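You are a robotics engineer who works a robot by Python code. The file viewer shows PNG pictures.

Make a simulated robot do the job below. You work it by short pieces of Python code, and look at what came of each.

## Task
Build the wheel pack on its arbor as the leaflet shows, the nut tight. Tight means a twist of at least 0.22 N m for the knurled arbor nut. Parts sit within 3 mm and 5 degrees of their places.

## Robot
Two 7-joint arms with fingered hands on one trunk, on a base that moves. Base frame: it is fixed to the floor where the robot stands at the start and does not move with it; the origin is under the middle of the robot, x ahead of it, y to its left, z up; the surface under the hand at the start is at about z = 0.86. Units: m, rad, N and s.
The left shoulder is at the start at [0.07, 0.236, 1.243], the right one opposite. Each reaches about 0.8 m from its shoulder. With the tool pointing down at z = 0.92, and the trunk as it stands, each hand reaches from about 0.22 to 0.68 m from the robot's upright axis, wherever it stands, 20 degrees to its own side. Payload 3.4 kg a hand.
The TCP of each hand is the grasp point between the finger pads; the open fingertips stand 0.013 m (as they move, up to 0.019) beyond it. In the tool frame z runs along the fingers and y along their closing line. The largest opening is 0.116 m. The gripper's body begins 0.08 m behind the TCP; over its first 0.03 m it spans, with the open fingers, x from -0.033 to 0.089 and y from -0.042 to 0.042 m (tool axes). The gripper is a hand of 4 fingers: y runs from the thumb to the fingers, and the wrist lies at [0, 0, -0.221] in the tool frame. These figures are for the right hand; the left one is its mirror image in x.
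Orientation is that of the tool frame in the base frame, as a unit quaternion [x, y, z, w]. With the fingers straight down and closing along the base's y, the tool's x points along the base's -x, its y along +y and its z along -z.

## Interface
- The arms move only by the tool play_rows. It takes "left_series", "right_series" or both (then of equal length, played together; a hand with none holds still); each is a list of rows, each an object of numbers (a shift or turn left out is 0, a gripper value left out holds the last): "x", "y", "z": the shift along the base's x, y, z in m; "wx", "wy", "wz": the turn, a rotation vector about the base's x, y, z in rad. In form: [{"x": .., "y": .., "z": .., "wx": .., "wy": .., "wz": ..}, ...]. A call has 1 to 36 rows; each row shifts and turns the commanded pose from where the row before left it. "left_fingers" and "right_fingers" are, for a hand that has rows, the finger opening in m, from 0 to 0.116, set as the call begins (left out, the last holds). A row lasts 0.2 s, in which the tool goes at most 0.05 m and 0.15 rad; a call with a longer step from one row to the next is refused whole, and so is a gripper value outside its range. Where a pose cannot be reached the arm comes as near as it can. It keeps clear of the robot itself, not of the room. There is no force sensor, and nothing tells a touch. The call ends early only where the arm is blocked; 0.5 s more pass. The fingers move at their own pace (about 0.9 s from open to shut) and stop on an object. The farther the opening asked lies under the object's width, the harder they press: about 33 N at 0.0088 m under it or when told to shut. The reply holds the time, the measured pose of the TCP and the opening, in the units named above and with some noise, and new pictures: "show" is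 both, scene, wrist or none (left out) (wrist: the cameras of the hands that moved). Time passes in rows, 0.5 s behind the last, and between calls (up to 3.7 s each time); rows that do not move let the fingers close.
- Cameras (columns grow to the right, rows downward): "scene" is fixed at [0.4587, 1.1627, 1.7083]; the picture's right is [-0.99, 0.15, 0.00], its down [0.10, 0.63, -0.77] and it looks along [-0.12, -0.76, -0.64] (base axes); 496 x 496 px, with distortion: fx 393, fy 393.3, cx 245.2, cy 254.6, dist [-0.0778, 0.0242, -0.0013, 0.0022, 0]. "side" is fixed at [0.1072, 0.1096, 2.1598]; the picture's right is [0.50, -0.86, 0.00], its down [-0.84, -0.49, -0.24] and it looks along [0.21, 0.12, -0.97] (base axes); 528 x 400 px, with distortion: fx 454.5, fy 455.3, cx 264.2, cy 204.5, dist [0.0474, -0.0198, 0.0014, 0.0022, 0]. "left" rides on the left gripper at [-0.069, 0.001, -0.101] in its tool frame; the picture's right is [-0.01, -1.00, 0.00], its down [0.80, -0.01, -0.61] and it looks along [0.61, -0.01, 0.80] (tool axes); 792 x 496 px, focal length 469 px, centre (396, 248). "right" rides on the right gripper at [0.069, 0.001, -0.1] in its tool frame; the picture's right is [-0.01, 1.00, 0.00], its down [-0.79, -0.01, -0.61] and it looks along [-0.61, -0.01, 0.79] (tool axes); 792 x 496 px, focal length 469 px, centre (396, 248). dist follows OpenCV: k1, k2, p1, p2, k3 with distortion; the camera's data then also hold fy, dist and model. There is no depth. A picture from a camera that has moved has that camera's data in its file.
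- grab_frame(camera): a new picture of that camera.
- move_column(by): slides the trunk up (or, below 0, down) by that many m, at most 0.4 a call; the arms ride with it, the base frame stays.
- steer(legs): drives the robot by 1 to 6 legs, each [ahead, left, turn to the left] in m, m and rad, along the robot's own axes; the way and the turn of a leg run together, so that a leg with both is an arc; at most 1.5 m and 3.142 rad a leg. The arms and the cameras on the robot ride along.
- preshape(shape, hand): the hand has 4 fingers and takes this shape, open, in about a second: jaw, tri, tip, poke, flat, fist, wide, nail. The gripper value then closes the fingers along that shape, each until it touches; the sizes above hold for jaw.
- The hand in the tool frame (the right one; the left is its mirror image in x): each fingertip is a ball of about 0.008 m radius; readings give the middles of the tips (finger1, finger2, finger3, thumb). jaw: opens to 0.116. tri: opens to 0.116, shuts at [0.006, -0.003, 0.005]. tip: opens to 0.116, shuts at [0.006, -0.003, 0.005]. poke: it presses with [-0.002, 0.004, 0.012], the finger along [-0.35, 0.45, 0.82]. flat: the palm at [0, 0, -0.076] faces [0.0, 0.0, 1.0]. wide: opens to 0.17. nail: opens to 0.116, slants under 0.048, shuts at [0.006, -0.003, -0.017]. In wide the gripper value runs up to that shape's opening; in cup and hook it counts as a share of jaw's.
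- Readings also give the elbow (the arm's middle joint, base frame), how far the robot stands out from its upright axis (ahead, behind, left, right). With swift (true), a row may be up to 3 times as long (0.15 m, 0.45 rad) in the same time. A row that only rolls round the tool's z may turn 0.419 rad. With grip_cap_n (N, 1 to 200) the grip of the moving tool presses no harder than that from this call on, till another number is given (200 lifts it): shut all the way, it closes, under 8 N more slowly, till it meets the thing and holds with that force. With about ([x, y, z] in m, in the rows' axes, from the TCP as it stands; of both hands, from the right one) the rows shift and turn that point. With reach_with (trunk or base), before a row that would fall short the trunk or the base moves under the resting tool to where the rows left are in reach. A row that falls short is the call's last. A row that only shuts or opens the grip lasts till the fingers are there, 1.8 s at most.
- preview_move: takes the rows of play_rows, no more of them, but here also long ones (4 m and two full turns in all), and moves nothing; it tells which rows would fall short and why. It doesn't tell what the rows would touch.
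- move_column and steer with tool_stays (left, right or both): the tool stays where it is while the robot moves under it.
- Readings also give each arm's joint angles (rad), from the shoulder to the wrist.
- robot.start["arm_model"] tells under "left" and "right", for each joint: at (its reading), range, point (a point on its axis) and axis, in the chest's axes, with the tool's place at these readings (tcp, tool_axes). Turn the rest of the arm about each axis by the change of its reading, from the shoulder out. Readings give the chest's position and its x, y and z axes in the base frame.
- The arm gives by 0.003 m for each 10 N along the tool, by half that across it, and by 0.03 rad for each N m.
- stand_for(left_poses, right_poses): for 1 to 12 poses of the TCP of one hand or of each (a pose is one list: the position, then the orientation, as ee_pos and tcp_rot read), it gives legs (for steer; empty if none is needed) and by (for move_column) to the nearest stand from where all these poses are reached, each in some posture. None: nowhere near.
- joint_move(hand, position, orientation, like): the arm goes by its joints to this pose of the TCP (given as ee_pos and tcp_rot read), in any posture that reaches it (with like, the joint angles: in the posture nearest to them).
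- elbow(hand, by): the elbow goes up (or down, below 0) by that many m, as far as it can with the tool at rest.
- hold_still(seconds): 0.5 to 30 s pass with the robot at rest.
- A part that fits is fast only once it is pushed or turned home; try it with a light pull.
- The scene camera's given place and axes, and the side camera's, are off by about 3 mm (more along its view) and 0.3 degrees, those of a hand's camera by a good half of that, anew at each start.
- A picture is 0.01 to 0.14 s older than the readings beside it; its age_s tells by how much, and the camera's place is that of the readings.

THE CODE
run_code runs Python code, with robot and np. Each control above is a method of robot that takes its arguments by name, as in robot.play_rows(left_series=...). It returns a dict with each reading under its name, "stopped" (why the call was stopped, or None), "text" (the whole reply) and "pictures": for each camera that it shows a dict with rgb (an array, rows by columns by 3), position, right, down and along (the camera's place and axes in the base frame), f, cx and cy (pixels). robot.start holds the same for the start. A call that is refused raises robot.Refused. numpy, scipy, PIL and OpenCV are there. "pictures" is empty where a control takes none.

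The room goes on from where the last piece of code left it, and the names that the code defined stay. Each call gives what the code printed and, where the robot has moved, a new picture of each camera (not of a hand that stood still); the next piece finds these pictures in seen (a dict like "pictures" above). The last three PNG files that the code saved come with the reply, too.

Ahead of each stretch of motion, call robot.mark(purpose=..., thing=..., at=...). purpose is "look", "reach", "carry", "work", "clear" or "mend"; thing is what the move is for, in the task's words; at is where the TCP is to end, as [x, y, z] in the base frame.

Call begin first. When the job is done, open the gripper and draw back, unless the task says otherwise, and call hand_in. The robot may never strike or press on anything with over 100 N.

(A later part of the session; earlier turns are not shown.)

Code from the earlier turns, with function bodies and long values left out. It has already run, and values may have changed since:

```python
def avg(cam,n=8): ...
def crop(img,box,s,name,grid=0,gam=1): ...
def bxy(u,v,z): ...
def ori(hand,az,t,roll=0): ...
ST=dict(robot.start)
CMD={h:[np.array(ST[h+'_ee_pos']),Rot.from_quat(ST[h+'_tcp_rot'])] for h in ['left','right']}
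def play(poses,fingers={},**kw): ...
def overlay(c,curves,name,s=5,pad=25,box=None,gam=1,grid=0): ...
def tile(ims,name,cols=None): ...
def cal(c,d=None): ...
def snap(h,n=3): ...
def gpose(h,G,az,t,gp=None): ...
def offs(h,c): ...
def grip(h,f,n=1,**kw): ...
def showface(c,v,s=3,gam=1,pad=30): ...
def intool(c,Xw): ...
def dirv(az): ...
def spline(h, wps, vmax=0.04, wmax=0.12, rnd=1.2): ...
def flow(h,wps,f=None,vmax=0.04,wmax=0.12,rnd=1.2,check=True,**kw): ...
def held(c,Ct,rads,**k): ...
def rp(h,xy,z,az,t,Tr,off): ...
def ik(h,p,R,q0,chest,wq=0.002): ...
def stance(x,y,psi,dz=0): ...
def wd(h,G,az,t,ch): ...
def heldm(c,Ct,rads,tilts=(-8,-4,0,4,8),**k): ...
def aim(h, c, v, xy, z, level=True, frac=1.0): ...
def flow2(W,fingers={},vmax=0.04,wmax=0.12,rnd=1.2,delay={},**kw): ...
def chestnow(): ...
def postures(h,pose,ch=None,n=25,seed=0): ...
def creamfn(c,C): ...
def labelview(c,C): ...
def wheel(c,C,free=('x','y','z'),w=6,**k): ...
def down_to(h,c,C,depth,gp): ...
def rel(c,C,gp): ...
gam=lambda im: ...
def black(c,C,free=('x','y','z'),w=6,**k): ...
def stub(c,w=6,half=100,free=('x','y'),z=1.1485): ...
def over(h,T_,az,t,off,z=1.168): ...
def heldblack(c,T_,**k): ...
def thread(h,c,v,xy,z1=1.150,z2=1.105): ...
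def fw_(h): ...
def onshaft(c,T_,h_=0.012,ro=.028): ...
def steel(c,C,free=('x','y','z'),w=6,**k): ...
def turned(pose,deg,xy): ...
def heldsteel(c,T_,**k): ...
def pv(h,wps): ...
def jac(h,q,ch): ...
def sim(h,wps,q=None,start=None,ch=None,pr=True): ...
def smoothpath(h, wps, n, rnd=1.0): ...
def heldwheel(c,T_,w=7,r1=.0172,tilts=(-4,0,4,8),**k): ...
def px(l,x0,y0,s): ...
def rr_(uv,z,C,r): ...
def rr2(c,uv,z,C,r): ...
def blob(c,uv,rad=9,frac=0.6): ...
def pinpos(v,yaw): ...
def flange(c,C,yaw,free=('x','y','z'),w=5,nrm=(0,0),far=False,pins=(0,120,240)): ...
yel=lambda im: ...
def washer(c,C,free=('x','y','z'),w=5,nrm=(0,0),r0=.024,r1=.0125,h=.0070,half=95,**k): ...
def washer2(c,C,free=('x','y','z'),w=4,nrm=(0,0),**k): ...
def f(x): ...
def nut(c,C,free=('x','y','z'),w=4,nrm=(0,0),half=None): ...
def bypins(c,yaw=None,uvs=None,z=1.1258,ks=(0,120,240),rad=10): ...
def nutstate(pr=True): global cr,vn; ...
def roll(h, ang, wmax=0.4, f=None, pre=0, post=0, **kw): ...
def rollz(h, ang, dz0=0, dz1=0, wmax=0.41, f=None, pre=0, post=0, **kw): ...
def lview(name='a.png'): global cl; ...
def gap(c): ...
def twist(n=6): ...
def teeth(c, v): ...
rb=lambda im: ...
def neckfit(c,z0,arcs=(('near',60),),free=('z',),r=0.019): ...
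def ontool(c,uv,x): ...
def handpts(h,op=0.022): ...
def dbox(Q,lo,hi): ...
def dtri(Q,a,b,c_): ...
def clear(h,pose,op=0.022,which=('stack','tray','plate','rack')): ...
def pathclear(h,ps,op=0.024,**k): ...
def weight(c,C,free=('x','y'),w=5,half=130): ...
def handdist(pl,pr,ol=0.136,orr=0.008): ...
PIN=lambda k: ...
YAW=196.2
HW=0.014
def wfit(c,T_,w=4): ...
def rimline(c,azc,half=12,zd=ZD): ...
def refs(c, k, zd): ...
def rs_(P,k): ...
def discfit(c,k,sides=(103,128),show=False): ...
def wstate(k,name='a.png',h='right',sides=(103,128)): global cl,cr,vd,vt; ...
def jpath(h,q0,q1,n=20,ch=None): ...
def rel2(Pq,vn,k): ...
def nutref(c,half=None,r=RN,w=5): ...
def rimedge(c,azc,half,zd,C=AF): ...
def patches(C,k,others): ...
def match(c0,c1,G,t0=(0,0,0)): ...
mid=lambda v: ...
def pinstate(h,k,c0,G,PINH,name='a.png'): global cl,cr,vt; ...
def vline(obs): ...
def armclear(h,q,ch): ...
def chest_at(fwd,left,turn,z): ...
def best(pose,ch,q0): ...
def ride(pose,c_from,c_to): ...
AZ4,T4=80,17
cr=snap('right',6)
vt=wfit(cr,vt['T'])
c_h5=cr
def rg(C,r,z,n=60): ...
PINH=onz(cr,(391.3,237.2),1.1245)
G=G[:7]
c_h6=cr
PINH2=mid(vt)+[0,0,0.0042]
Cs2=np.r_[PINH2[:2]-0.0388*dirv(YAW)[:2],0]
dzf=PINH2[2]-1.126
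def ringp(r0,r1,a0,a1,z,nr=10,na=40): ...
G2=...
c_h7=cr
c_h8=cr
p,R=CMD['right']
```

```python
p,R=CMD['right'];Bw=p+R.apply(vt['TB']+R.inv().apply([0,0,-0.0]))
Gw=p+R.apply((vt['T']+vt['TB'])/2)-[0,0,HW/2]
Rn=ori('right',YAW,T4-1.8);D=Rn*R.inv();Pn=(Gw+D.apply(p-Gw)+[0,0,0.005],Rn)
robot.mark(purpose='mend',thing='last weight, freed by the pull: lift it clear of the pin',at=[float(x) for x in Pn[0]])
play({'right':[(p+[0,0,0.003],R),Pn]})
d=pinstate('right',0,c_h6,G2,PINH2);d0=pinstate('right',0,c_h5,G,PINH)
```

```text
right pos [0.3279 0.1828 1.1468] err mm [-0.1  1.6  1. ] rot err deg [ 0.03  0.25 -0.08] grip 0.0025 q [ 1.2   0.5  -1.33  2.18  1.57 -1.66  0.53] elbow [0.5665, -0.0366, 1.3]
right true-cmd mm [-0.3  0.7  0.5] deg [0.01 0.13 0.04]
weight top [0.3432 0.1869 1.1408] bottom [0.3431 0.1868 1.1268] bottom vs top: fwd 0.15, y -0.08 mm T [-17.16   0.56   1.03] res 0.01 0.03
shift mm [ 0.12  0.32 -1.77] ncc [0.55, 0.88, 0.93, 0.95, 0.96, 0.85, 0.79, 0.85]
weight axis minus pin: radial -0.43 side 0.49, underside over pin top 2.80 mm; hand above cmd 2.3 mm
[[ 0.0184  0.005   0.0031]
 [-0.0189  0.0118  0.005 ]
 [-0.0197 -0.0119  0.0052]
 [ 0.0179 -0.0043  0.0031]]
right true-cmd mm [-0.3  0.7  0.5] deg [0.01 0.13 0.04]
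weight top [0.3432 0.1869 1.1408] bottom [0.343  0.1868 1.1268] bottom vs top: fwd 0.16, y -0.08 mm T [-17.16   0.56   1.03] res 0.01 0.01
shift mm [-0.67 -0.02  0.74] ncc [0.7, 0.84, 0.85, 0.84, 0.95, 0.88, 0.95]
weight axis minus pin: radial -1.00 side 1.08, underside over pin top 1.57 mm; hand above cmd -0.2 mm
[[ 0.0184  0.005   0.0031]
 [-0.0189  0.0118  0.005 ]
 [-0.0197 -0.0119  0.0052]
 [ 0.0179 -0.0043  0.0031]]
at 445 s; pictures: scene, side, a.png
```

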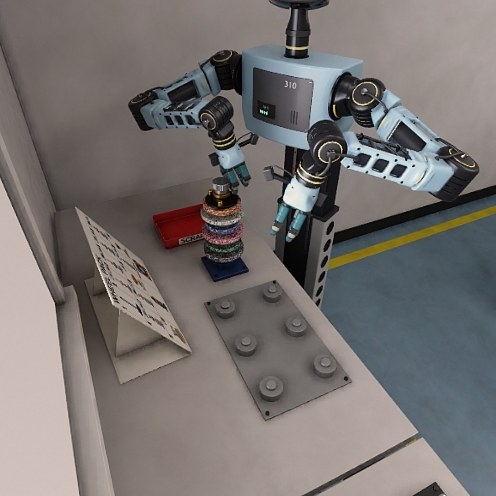

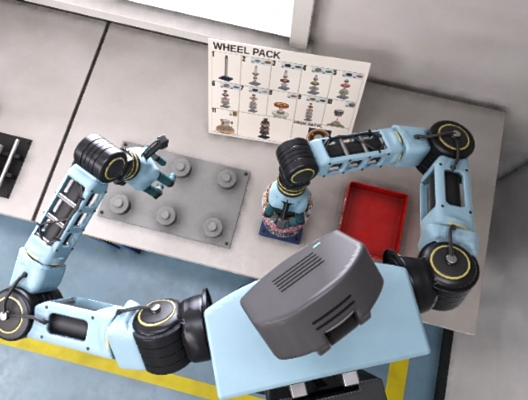

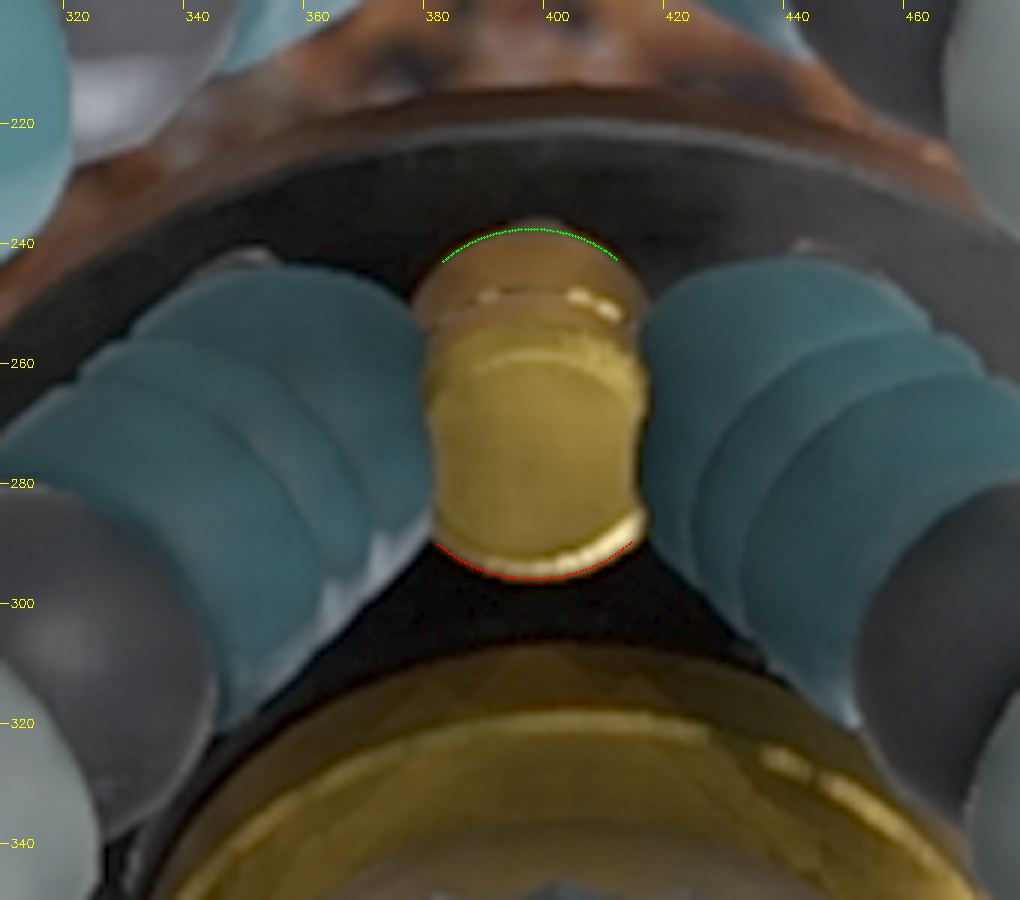

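```python
p,R=CMD['right'];cxy=0.0007*dirv(YAW)-0.0007*dirv(YAW+90)
robot.mark(purpose='mend',thing='last weight, centred over the pin again',at=[float(x) for x in p+cxy])
play({'right':[(p+cxy+[0,0,z],R) for z in (0.003,0.005,0.003,0.0)]})
d=pinstate('right',0,c_h6,G2,PINH2)
```

```text
right pos [0.3268 0.1832 1.1479] err mm [-0.3  1.6  2.1] rot err deg [ 0.03  0.25 -0.08] grip 0.0025 q [ 1.21  0.5  -1.32  2.18  1.58 -1.67  0.54] elbow [0.5687, -0.0349, 1.3029]
right true-cmd mm [-0.6  0.6  2.4] deg [-0.07  0.18 -0.1 ]
weight top [0.342  0.1874 1.1426] bottom [0.3418 0.1872 1.1286] bottom vs top: fwd 0.22, y -0.14 mm T [-17.17   0.59   1.02] res 0.02 0.02
shift mm [ 0.46  0.13 -1.87] ncc [0.82, 0.91, 0.96, 0.95, 0.96, 0.84, 0.81, 0.89]
weight axis minus pin: radial 0.86 side -0.50, underside over pin top 4.74 mm; hand above cmd 4.3 mm
[[ 0.0184  0.005   0.0031]
 [-0.0189  0.0118  0.005 ]
 [-0.0197 -0.0119  0.0052]
 [ 0.0179 -0.0043  0.0031]]
at 446 s; pictures: scene, side, a.png
```

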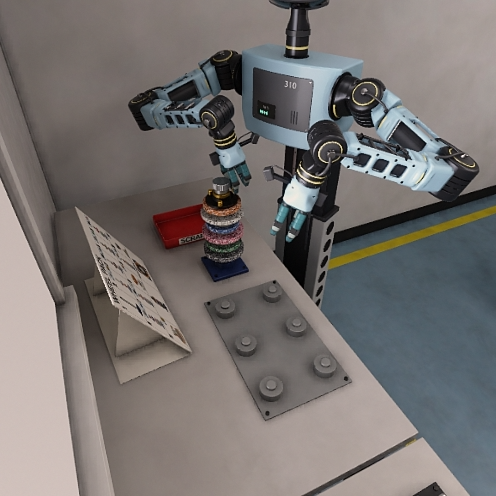

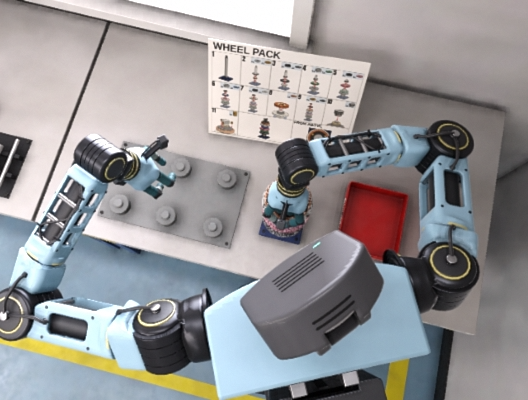

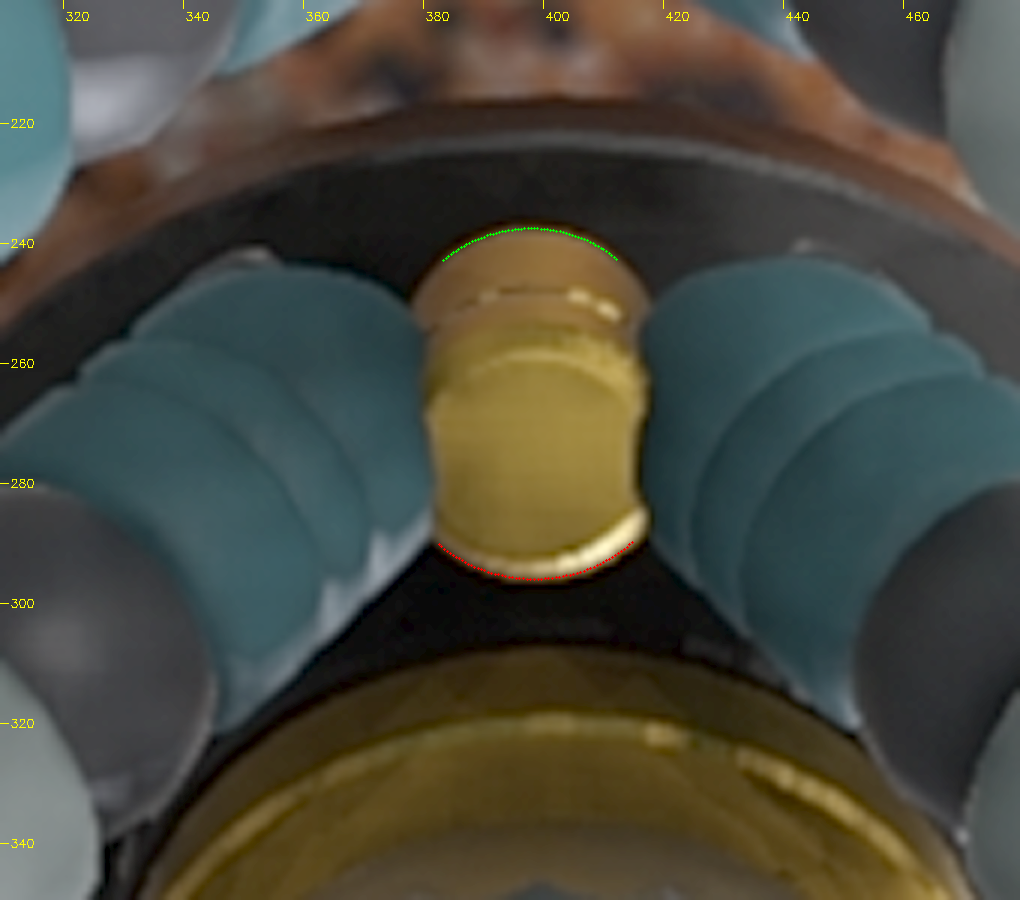

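```python
p,R=CMD['right'];cxy=-0.0005*dirv(YAW)+0.0003*dirv(YAW+90)
robot.mark(purpose='work',thing='press the last weight home',at=[float(x) for x in p+cxy+[0,0,-0.018]])
play({'right':[(p+cxy+[0,0,z],R) for z in (-0.002,-0.0045,-0.007,-0.009)]})
d=pinstate('right',0,c_h6,G2,PINH2)
if d[2]<-0.003:
    p,R=CMD['right'];dzp=-(d[2]+0.0069)-0.0065
    play({'right':[(p+[0,0,dzp*f],R) for f in (.25,.5,.7,.87,1,1)]})
    d=pinstate('right',0,c_h6,G2,PINH2);c_h9=cr
```

```text
right pos [0.327  0.1819 1.1406] err mm [-0.7  0.4  3.8] rot err deg [-0.1   0.34 -0.07] grip 0.0025 q [ 1.19  0.5  -1.34  2.17  1.55 -1.66  0.52] elbow [0.5717, -0.0362, 1.2979]
right true-cmd mm [-0.5  0.7  2.7] deg [-0.16  0.21  0.13]
weight top [0.3426 0.1873 1.1339] bottom [0.3425 0.187  1.1199] bottom vs top: fwd 0.18, y -0.19 mm T [-17.05   0.6    1.06] res 0.01 0.02
shift mm [ 0.33  0.11 -1.08] ncc [0.97, 0.97, 0.9, 0.97, 0.96, 0.96, 0.88, 0.87]
weight axis minus pin: radial 0.21 side -0.19, underside over pin top -4.81 mm; hand above cmd 3.7 mm
[[ 0.0184  0.005   0.0031]
 [-0.0189  0.0118  0.005 ]
 [-0.0197 -0.0119  0.0052]
 [ 0.0179 -0.0043  0.0031]]
right pos [0.3257 0.1822 1.1373] err mm [-2.   0.7  9.1] rot err deg [ 0.29 -0.65  0.02] grip 0.0029 q [ 1.19  0.5  -1.35  2.17  1.53 -1.66  0.52] elbow [0.5672, -0.0347, 1.2946]
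right true-cmd mm [-2.1  1.2  9.8] deg [ 0.29 -0.76 -0.02]
weight top [0.3413 0.1877 1.1327] bottom [0.3413 0.1874 1.1187] bottom vs top: fwd 0.10, y -0.26 mm T [-17.26   0.35   1.  ] res 0.23 0.01
shift mm [-1.11  0.13  0.77] ncc [0.91, 0.88, 0.87, 0.97, 0.97, 0.94, 0.81, 0.94]
weight axis minus pin: radial -0.12 side -0.50, underside over pin top -7.81 mm; hand above cmd 9.0 mm
[[ 0.0184  0.005   0.0031]
 [-0.0191  0.011   0.0055]
 [-0.0197 -0.0119  0.0052]
 [ 0.0179 -0.0043  0.0031]]
at 449 s; pictures: scene, right, side, a.png
```

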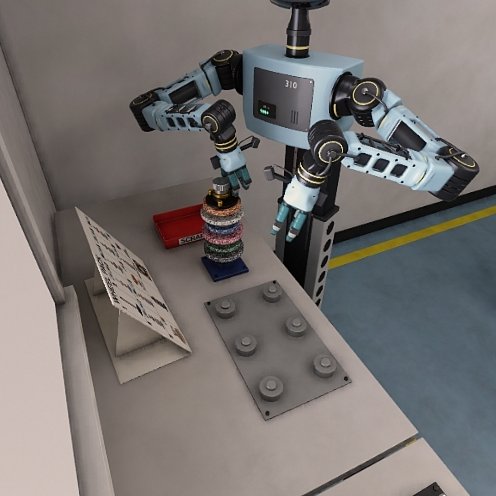

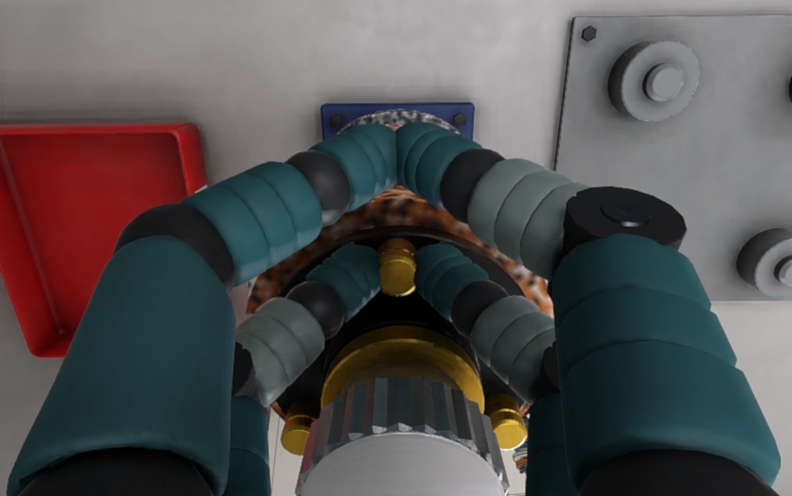

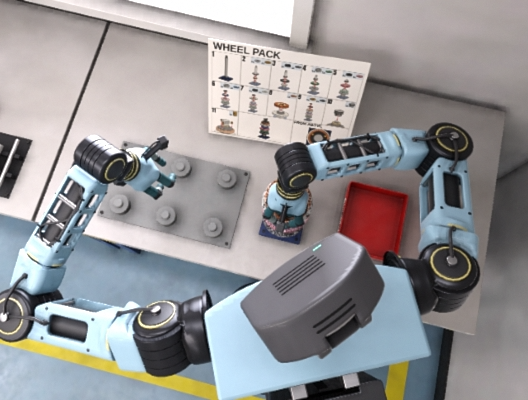

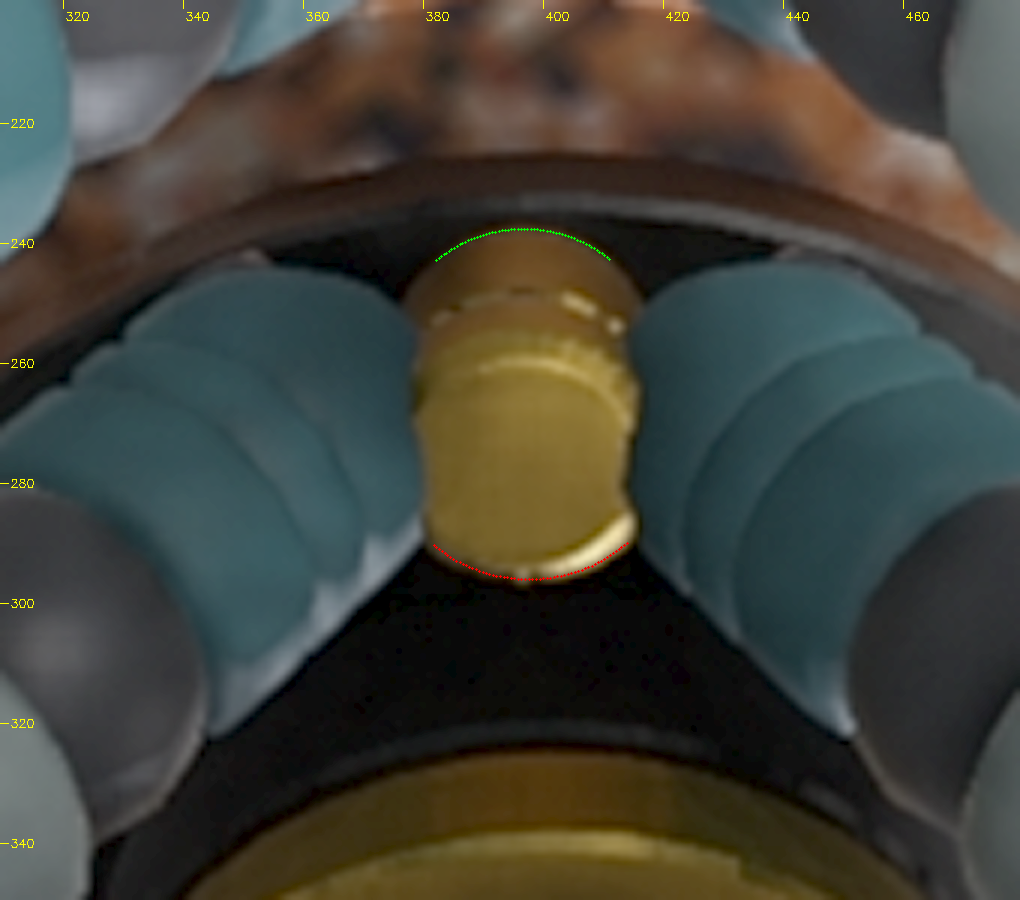

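```python
p,R=CMD['right'];print(p)
robot.mark(purpose='work',thing='light pull on the last weight',at=[float(x) for x in p+[0,0,0.0093]])
play({'right':[(p+[0,0,z],R) for z in (0.003,0.006,0.008,0.0093)]})
d=pinstate('right',0,c_h6,G2,PINH2);c_h10=cr
tile([crop(c,(360,205,440,305),5,None,grid=10,gam=.5) for c in (c_h7,c_h8,c_h9,c_h10)],'b.png')
def gapw(c):
    im=c['rgb'].astype(float)[215:250,394:402].mean(1);L=im[:,2];Y=im[:,0]-im[:,2]
    i=np.argmax(np.diff(Y));w=np.diff(Y)[i-1:i+2];e=215.5+(np.arange(i-1,i+2)@w)/w.sum()
    j=np.argmax(L[:i]);w=L[j-2:j+3]-L[j-2:j+3].min();m=215+(np.arange(j-2,j+3)@w)/w.sum();return round(e,2),round(m,2),round(e-m,2)
print([gapw(c) for c in (c_h6,c_h7,c_h8,c_h9,c_h10)])
```

```text
[0.3277 0.1815 1.1282]
right pos [0.3272 0.183  1.1382] err mm [-0.5  1.5  0.7] rot err deg [-0.28 -0.03 -0.03] grip 0.0026 q [ 1.19  0.5  -1.34  2.17  1.55 -1.66  0.53] elbow [0.5674, -0.0344, 1.2953]
right true-cmd mm [-1.   1.5  1.5] deg [-0.48 -0.06 -0.04]
weight top [0.3422 0.1876 1.1335] bottom [0.342  0.1874 1.1195] bottom vs top: fwd 0.26, y -0.00 mm T [-17.05   0.13   1.06] res 0.01 0.00
shift mm [0.02 0.44 0.04] ncc [0.96, 0.94, 0.94, 0.97, 0.96, 0.96, 0.88, 0.96]
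weight axis minus pin: radial 0.32 side -0.23, underside over pin top -6.36 mm; hand above cmd 1.4 mm
[[ 0.0184  0.005   0.0031]
 [-0.0191  0.011   0.0055]
 [-0.0197 -0.0119  0.0052]
 [ 0.0179 -0.0043  0.0031]]
[(np.float64(237.74), np.float64(217.24), np.float64(20.51)), (np.float64(238.56), np.float64(219.65), np.float64(18.91)), (np.float64(236.54), np.float64(217.84), np.float64(18.7)), (np.float64(237.59), np.float64(218.49), np.float64(19.1)), (np.float64(236.75), np.float64(218.16), np.float64(18.59))]
at 450 s; pictures: scene, side, a.png, b.png
```

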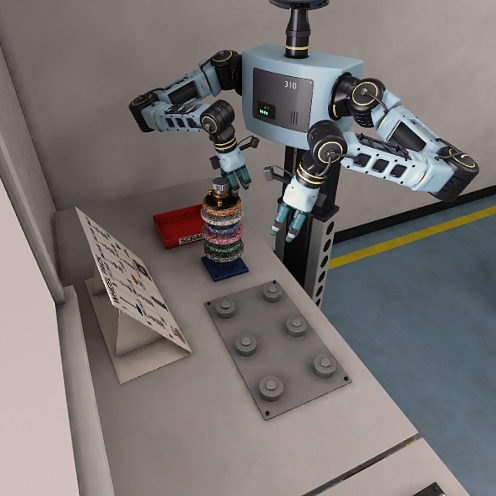

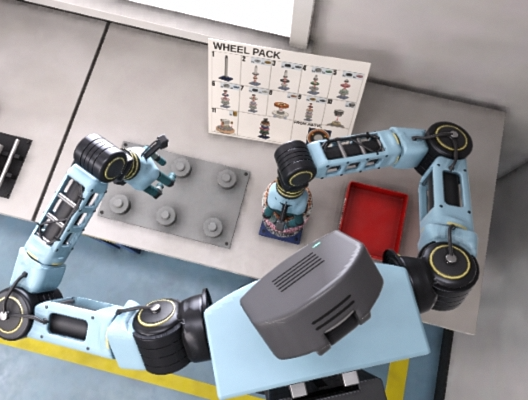

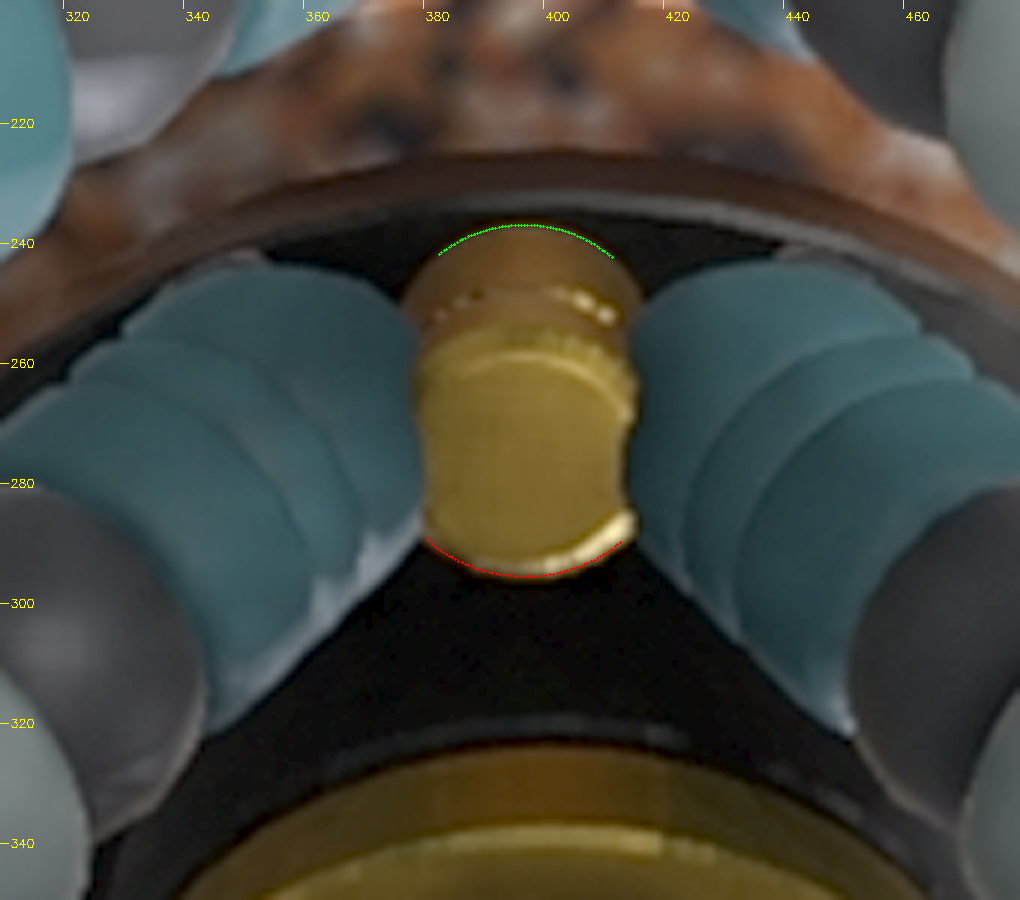

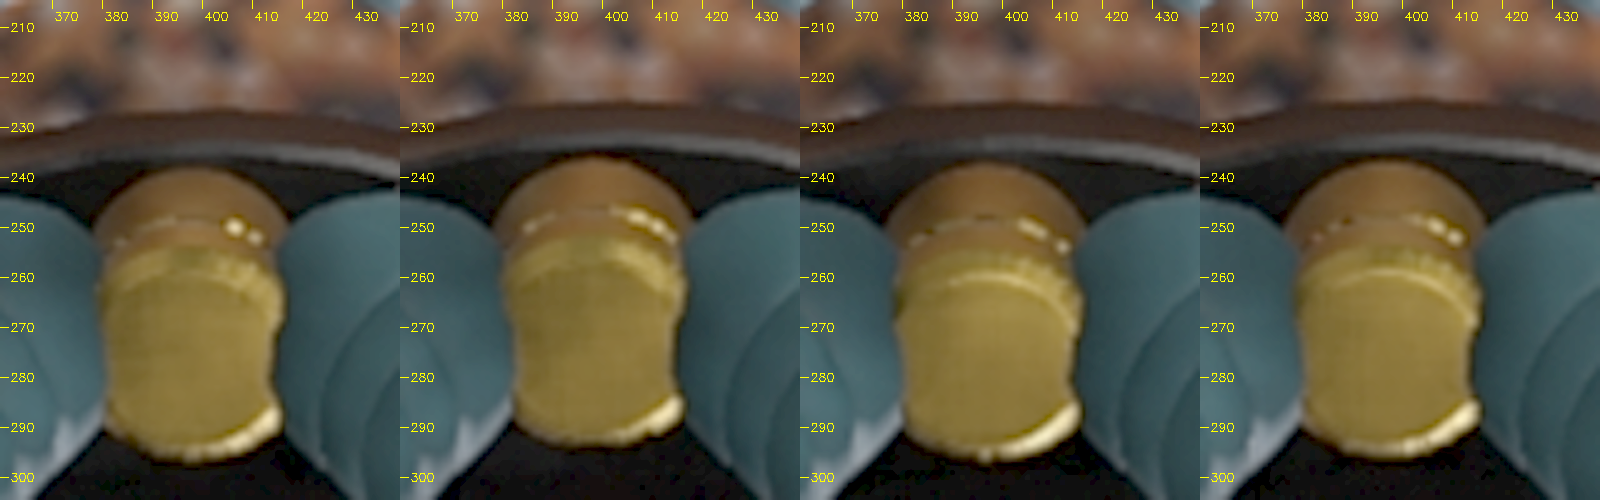

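```python
p,R=CMD['right']
play({'right':[(p+[0,0,0.0011],R)]})
d=pinstate('right',0,c_h6,G2,PINH2);c_h11=cr
tile([crop(c,(360,205,440,305),5,None,grid=10,gam=.5) for c in (c_h8,c_h9,c_h10,c_h11)],'b.png')
print([gapw(c) for c in (c_h6,c_h7,c_h8,c_h9,c_h10,c_h11)])
```

```text
right pos [0.3272 0.1829 1.1387] err mm [-0.5  1.4  0.1] rot err deg [-0.28 -0.03 -0.03] grip 0.0026 q [ 1.19  0.5  -1.34  2.17  1.55 -1.66  0.53] elbow [0.5681, -0.0348, 1.2945]
right true-cmd mm [-1.2  1.3  1. ] deg [-0.36  0.12 -0.05]
weight top [0.3416 0.1875 1.134 ] bottom [0.3416 0.1872 1.12  ] bottom vs top: fwd 0.08, y -0.23 mm T [-16.74   0.28   1.15] res 0.24 0.01
shift mm [-0.27  0.1   0.26] ncc [0.95, 0.94, 0.96, 0.98, 0.97, 0.96, 0.87, 0.94]
weight axis minus pin: radial 0.48 side -0.46, underside over pin top -6.02 mm; hand above cmd 0.7 mm
[[ 0.0184  0.005   0.0031]
 [-0.0191  0.011   0.0055]
 [-0.0197 -0.0119  0.0052]
 [ 0.0179 -0.0043  0.0031]]
[(np.float64(237.74), np.float64(217.24), np.float64(20.51)), (np.float64(238.56), np.float64(219.65), np.float64(18.91)), (np.float64(236.54), np.float64(217.84), np.float64(18.7)), (np.float64(237.59), np.float64(218.49), np.float64(19.1)), (np.float64(236.75), np.float64(218.16), np.float64(18.59)), (np.float64(236.62), np.float64(217.97), np.float64(18.65))]
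at 450 s; pictures: scene, side, a.png, b.png
```

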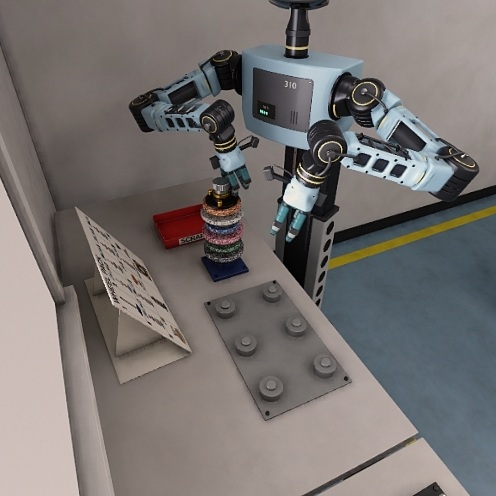

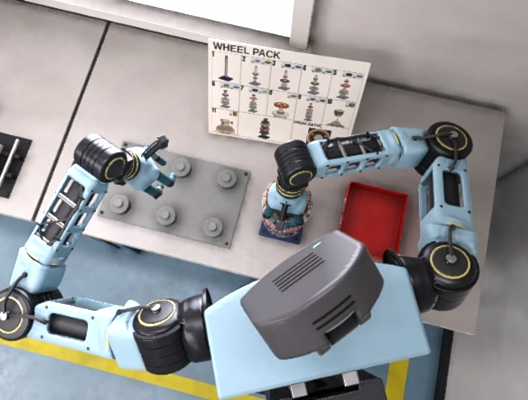

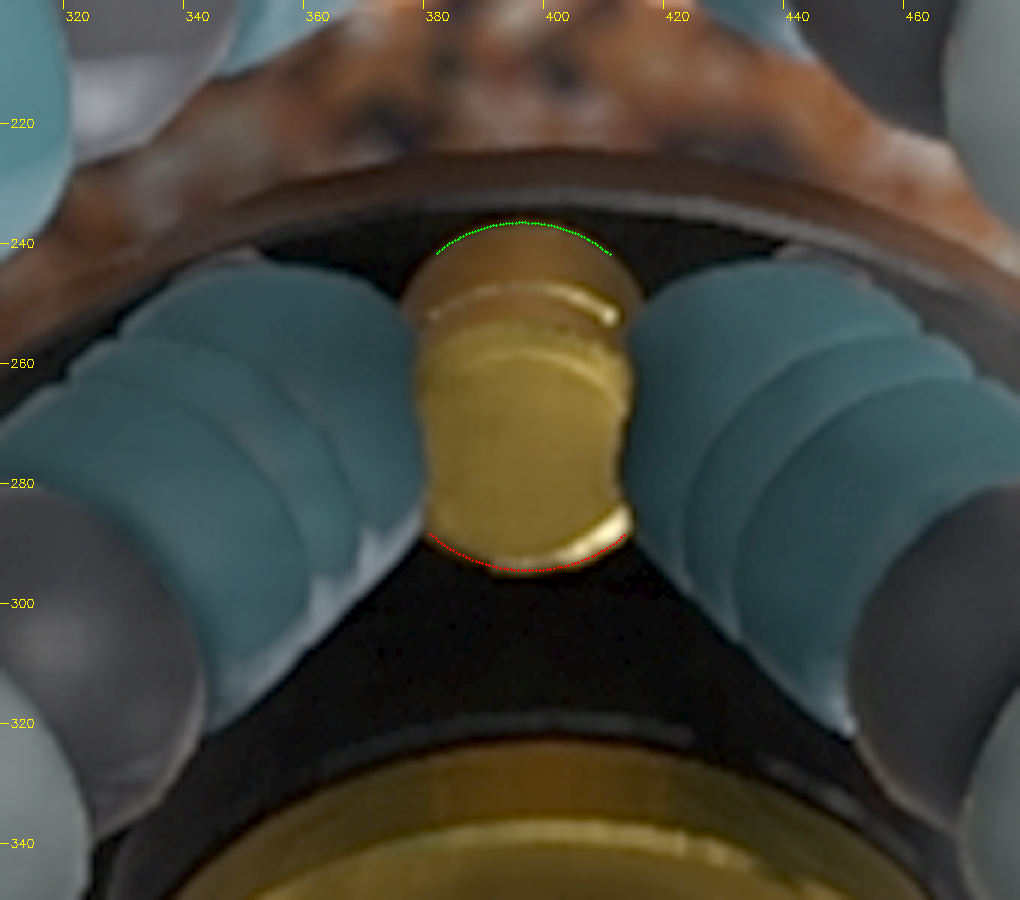

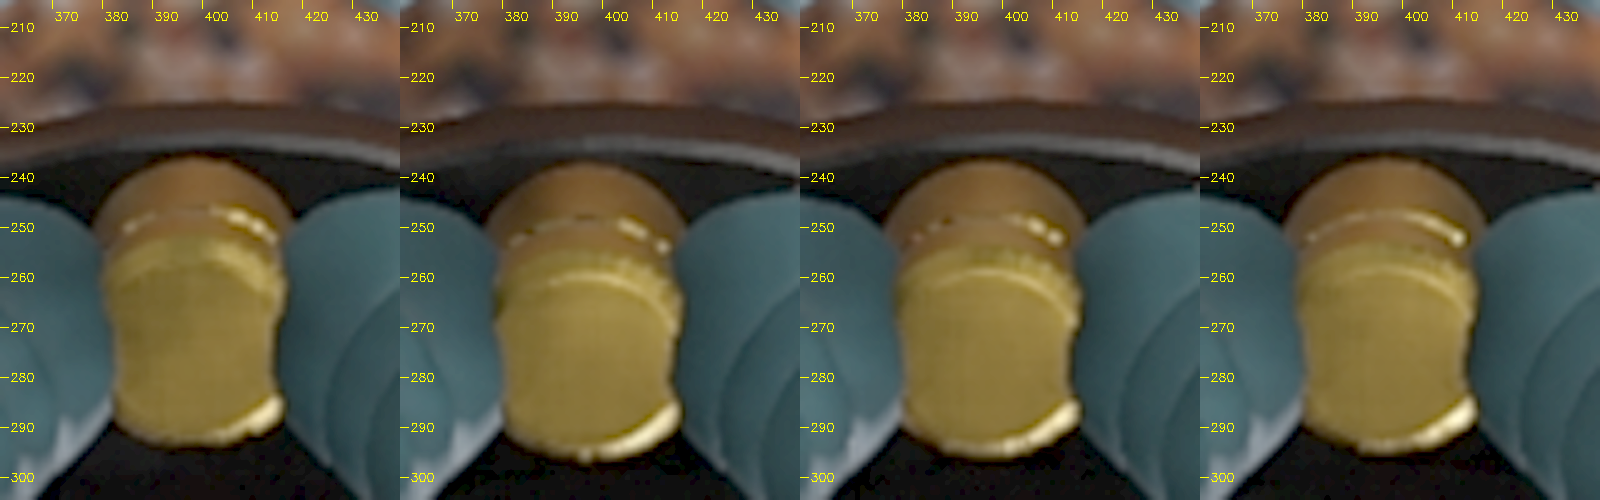

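```python
p,R=CMD['right'];pe=bxy(0.37,-0.08,1.235)
robot.mark(purpose='clear',thing='last weight on its pin',at=[float(x) for x in pe])
play({'right':[(p+[0,0,-0.002],R)]*2},{'right':0.024})
cr=snap('right',5);c_r1=cr;print(gapw(cr),np.array(ST['right_fingertips']))
p,R=CMD['right'];WE=[(p+0.004*dirv(YAW)+[0,0,0.075],R),(pe,ori('right',165,T4))]
q,_=sim('right',WE);print(armclear('right',q,chestnow()));ps=spline('right',WE,0.03,0.1,0.8);print([float(clear('right',p_,0.024,which=('side',))['nut']) for p_ in ps]);pv('right',ps)
crop(cr,(250,180,545,490),4,'a.png',grid=20,gam=.55);
```

```text
right pos [0.3273 0.1834 1.1383] err mm [-0.4  1.9  1.7] rot err deg [-0.17 -0.01 -0.05] grip 0.024 q [ 1.19  0.5  -1.34  2.17  1.55 -1.66  0.53] elbow [0.5702, -0.0318, 1.2955]
(np.float64(236.37), np.float64(217.34), np.float64(19.03)) [[ 0.0183  0.0197  0.0048]
 [-0.0189  0.021   0.0056]
 [-0.0196 -0.0201  0.0052]
 [ 0.0187 -0.0198  0.0047]]
[0.324 0.18  1.212] [ 1.31  0.45 -1.21  2.17  1.74 -1.76  0.61] err 0.0002 elbow [ 0.57 -0.02  1.33]
[0.378 0.022 1.235] [ 1.29  1.22 -0.99  2.5   2.1  -1.69  0.75] err 0.0452 elbow [ 0.58 -0.22  1.37]
{'leaf': 411, 'stack': 256, 'tray': 418, 'table': 442}
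[7.8, 8.5, 18.6, 25.5, 34.9, 53.7, 78.0, 104.8, 124.6, 132.6]
right right hand would fall short: row 7, 8, 9, 10 (row 7: joint 4 at its end (1 is at the shoulder); short by 0.016 m and 0.052 rad; the last pose is in reach with the trunk moved by -0.1 m; with reach_with the robot looks for a place from which the rows are in reach)
at 451 s; pictures: scene, right, side, a.png
```

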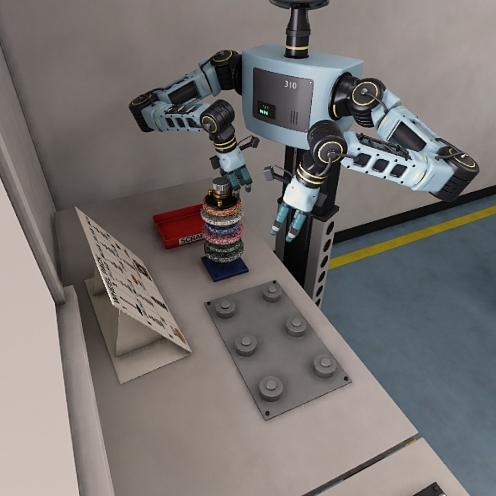

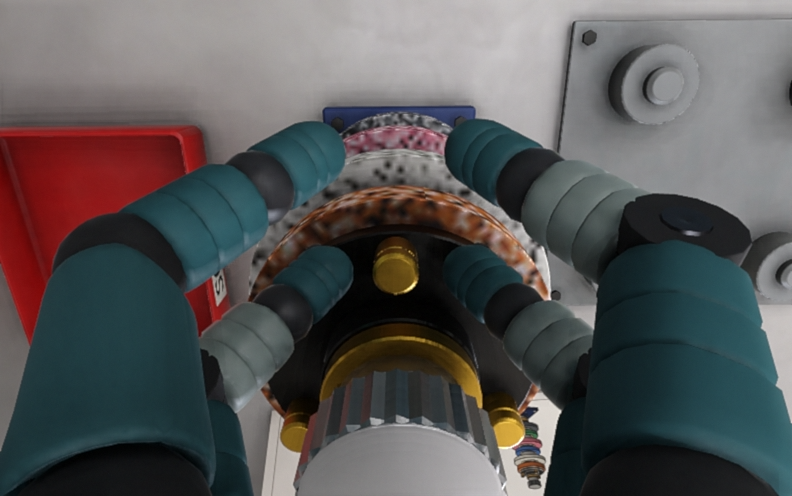

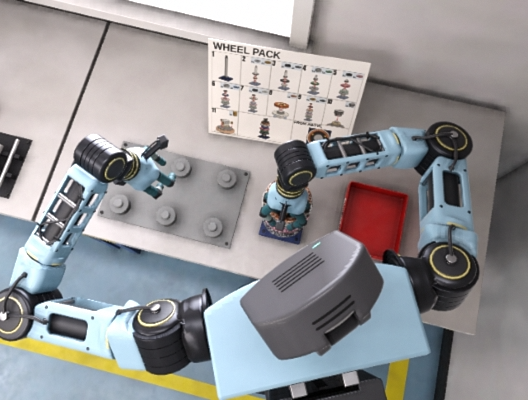

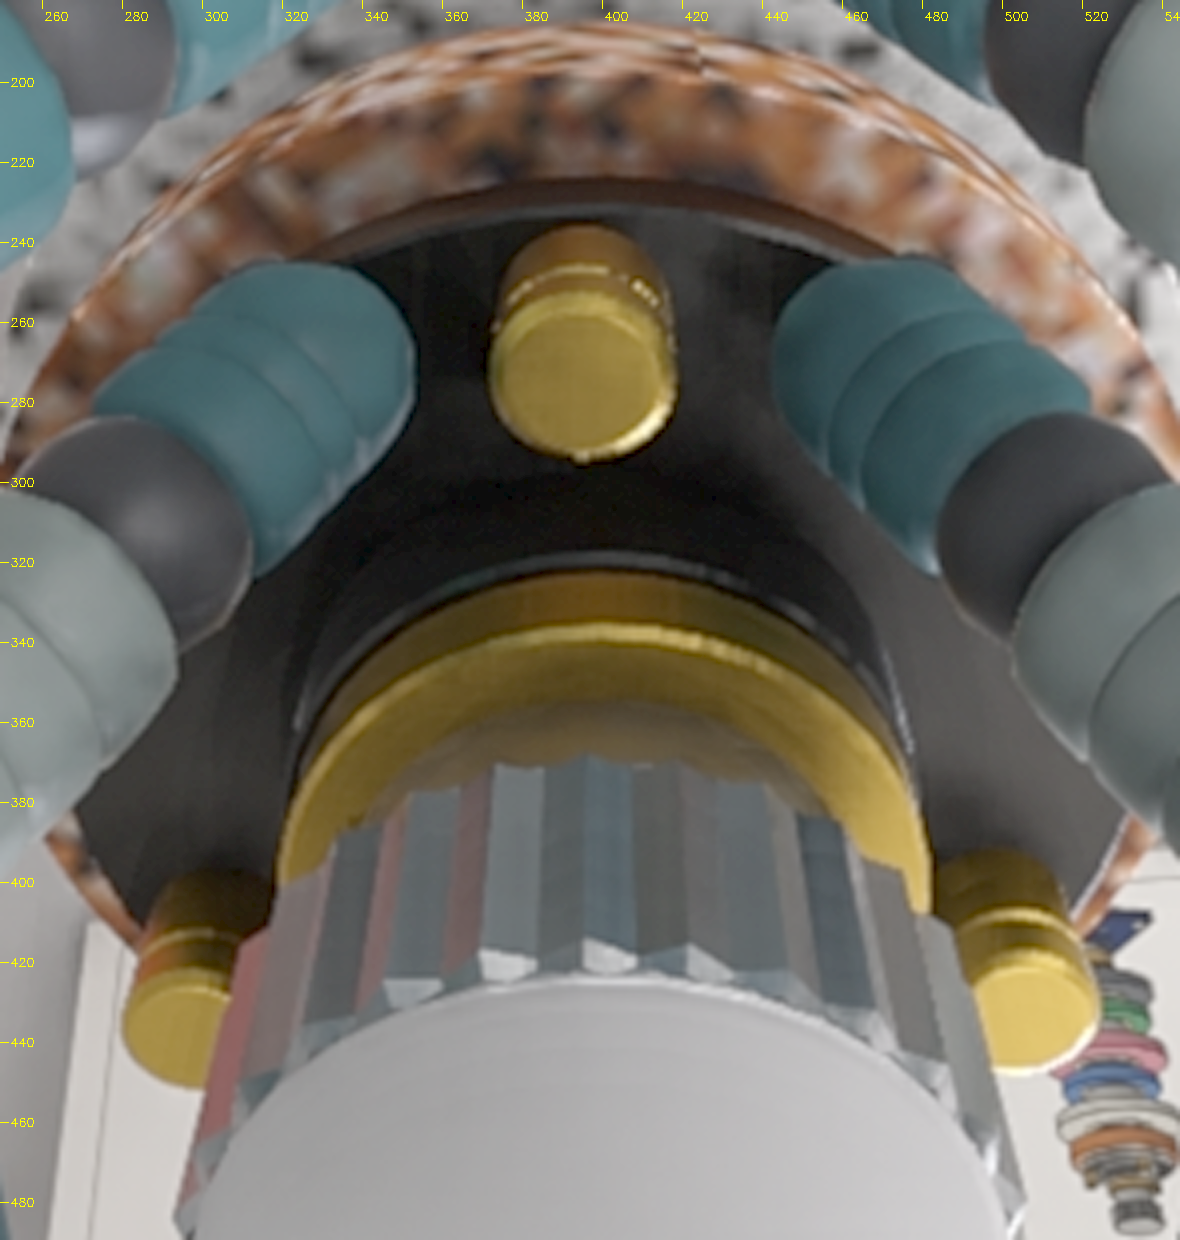

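```python
p,R=CMD['right'];pe=bxy(0.54,-0.09,1.23)
WE=[(p+0.004*dirv(YAW)+[0,0,0.08],R),(bxy(0.42,-0.01,1.228),ori('right',172,T4)),(pe,ori('right',140,T4))]
q,_=sim('right',WE);ps=spline('right',WE,0.03,0.1,0.8);print([float(clear('right',p_,0.024,which=('side',))['nut']) for p_ in ps]);assert pv('right',ps)
robot.mark(purpose='clear',thing='finished wheel pack',at=[float(x) for x in pe])
play({'right':ps})
sdn=avg('side',8);sdn['name']='side';sdn=cal(sdn);scn=avg('scene',8);scn['name']='scene';scn=cal(scn)
def rg(C,r,z,n=60):return np.array([np.r_[C[:2],z]+r*dirv(a) for a in np.linspace(0,360,n)])
tops=[np.r_[PIN(k)[:2],1.1327][None] for k in (0,120,240)]
tile([crop(scn,(185,165,265,290),9,None,gam=.7),overlay(scn,tops,None,14,box=(195,170,250,220),gam=.7)],'a.png')
tile([crop(sdn,(250,165,325,250),10,None,gam=.8),crop(sdn,(200,30,380,165),6,None)],'b.png')
```

```text
[0.324 0.18  1.217] [ 1.32  0.44 -1.2   2.16  1.75 -1.77  0.61] err 0.0002 elbow [ 0.57 -0.02  1.33]
[0.407 0.103 1.228] [ 1.22  1.   -1.    2.4   1.88 -1.71  0.72] err 0.0002 elbow [ 0.59 -0.17  1.34]
[0.544 0.059 1.23 ] [ 1.14  1.45 -0.92  2.23  1.9  -1.6   0.66] err 0.0001 elbow [ 0.55 -0.28  1.38]
[7.8, 8.5, 21.4, 26.8, 29.6, 39.3, 58.1, 69.2, 82.7, 100.7, 121.8, 145.1, 164.8, 173.6]
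right every row is in reach
right pos [0.5428 0.0601 1.2317] err mm [-1.5  1.6  1.7] rot err deg [0.14 0.21 0.02] grip 0.0236 q [ 1.12  1.45 -0.89  2.23  1.91 -1.6   0.66] elbow [0.5424, -0.2789, 1.3803]
at 455 s; pictures: scene, right, side, a.png
```

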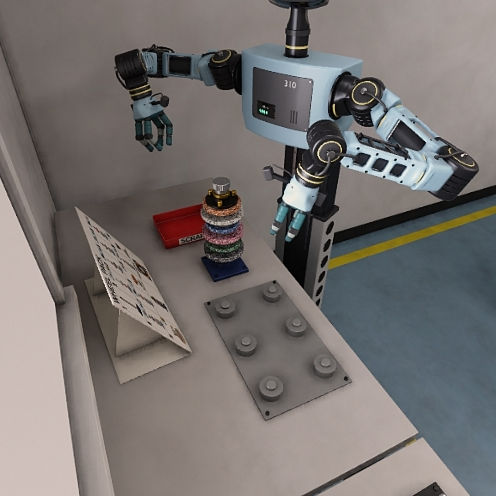

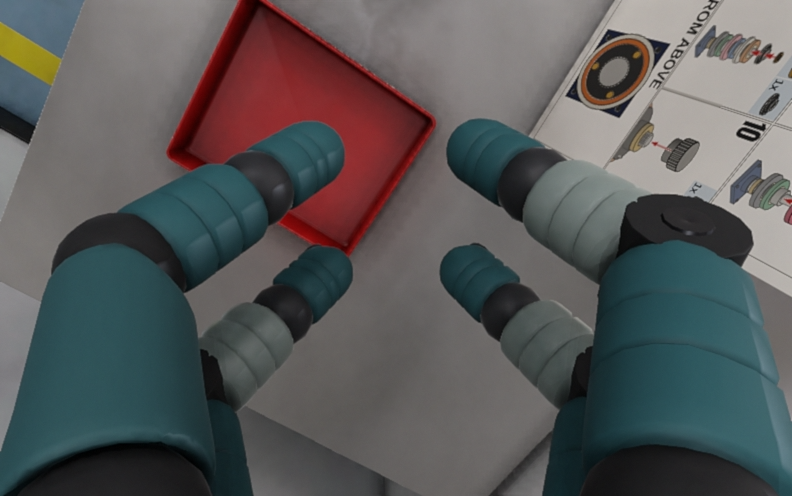

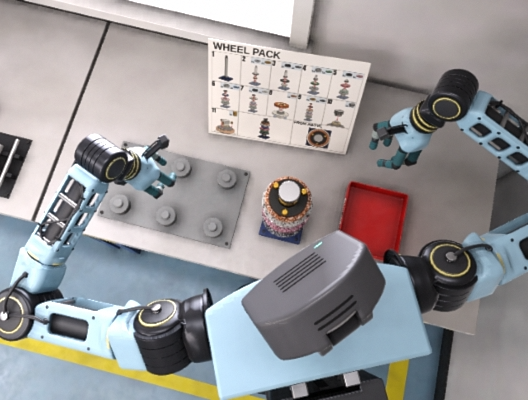

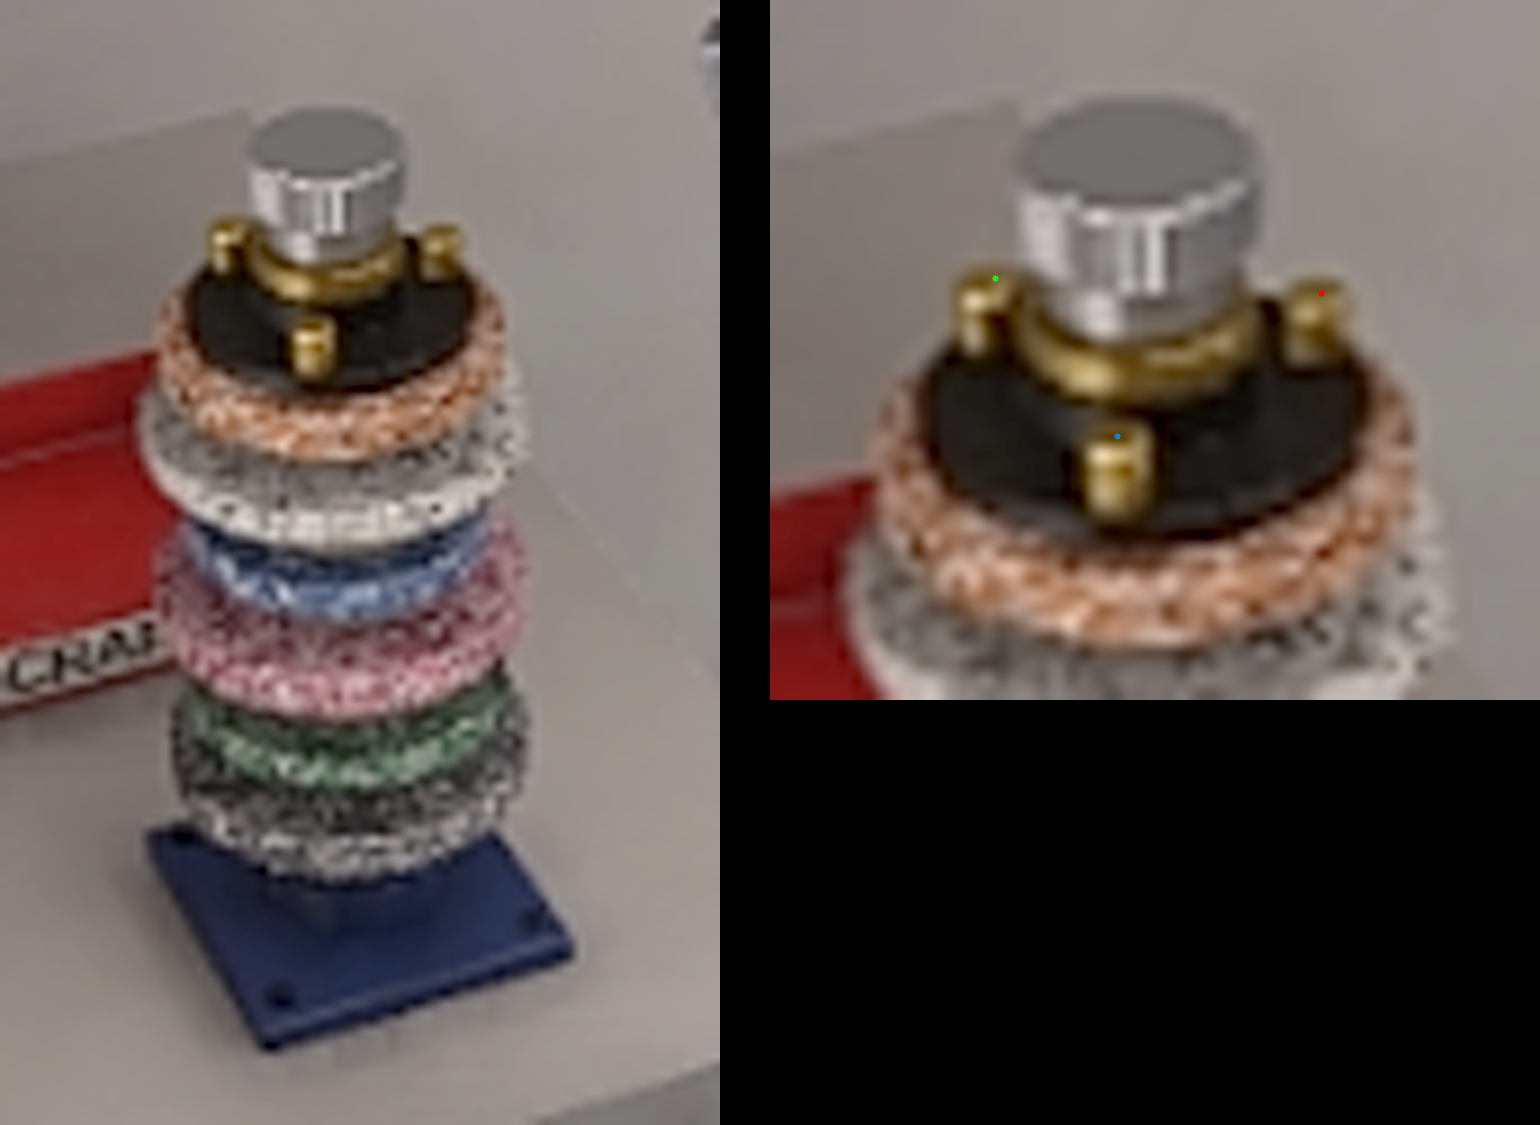

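```python
s0=robot.start['pictures']['side']
tile([crop(s0,(80,20,500,330),2,None),crop(sdn,(80,20,500,330),2,None),crop(sdn,(250,165,325,250),7,None,gam=.8),crop(sdn,(295,115,350,160),13,None)],'a.png',2)
print(ST['left_grip_width'],ST['right_grip_width'],clear('left',CMD['left'],.024,which=('stack',)),clear('right',CMD['right'],.024,which=('stack',)))
```

```text
0.0236 0.0236 {'stack': np.float64(213.3)} {'stack': np.float64(173.6)}
at 455 s; pictures: a.png
```

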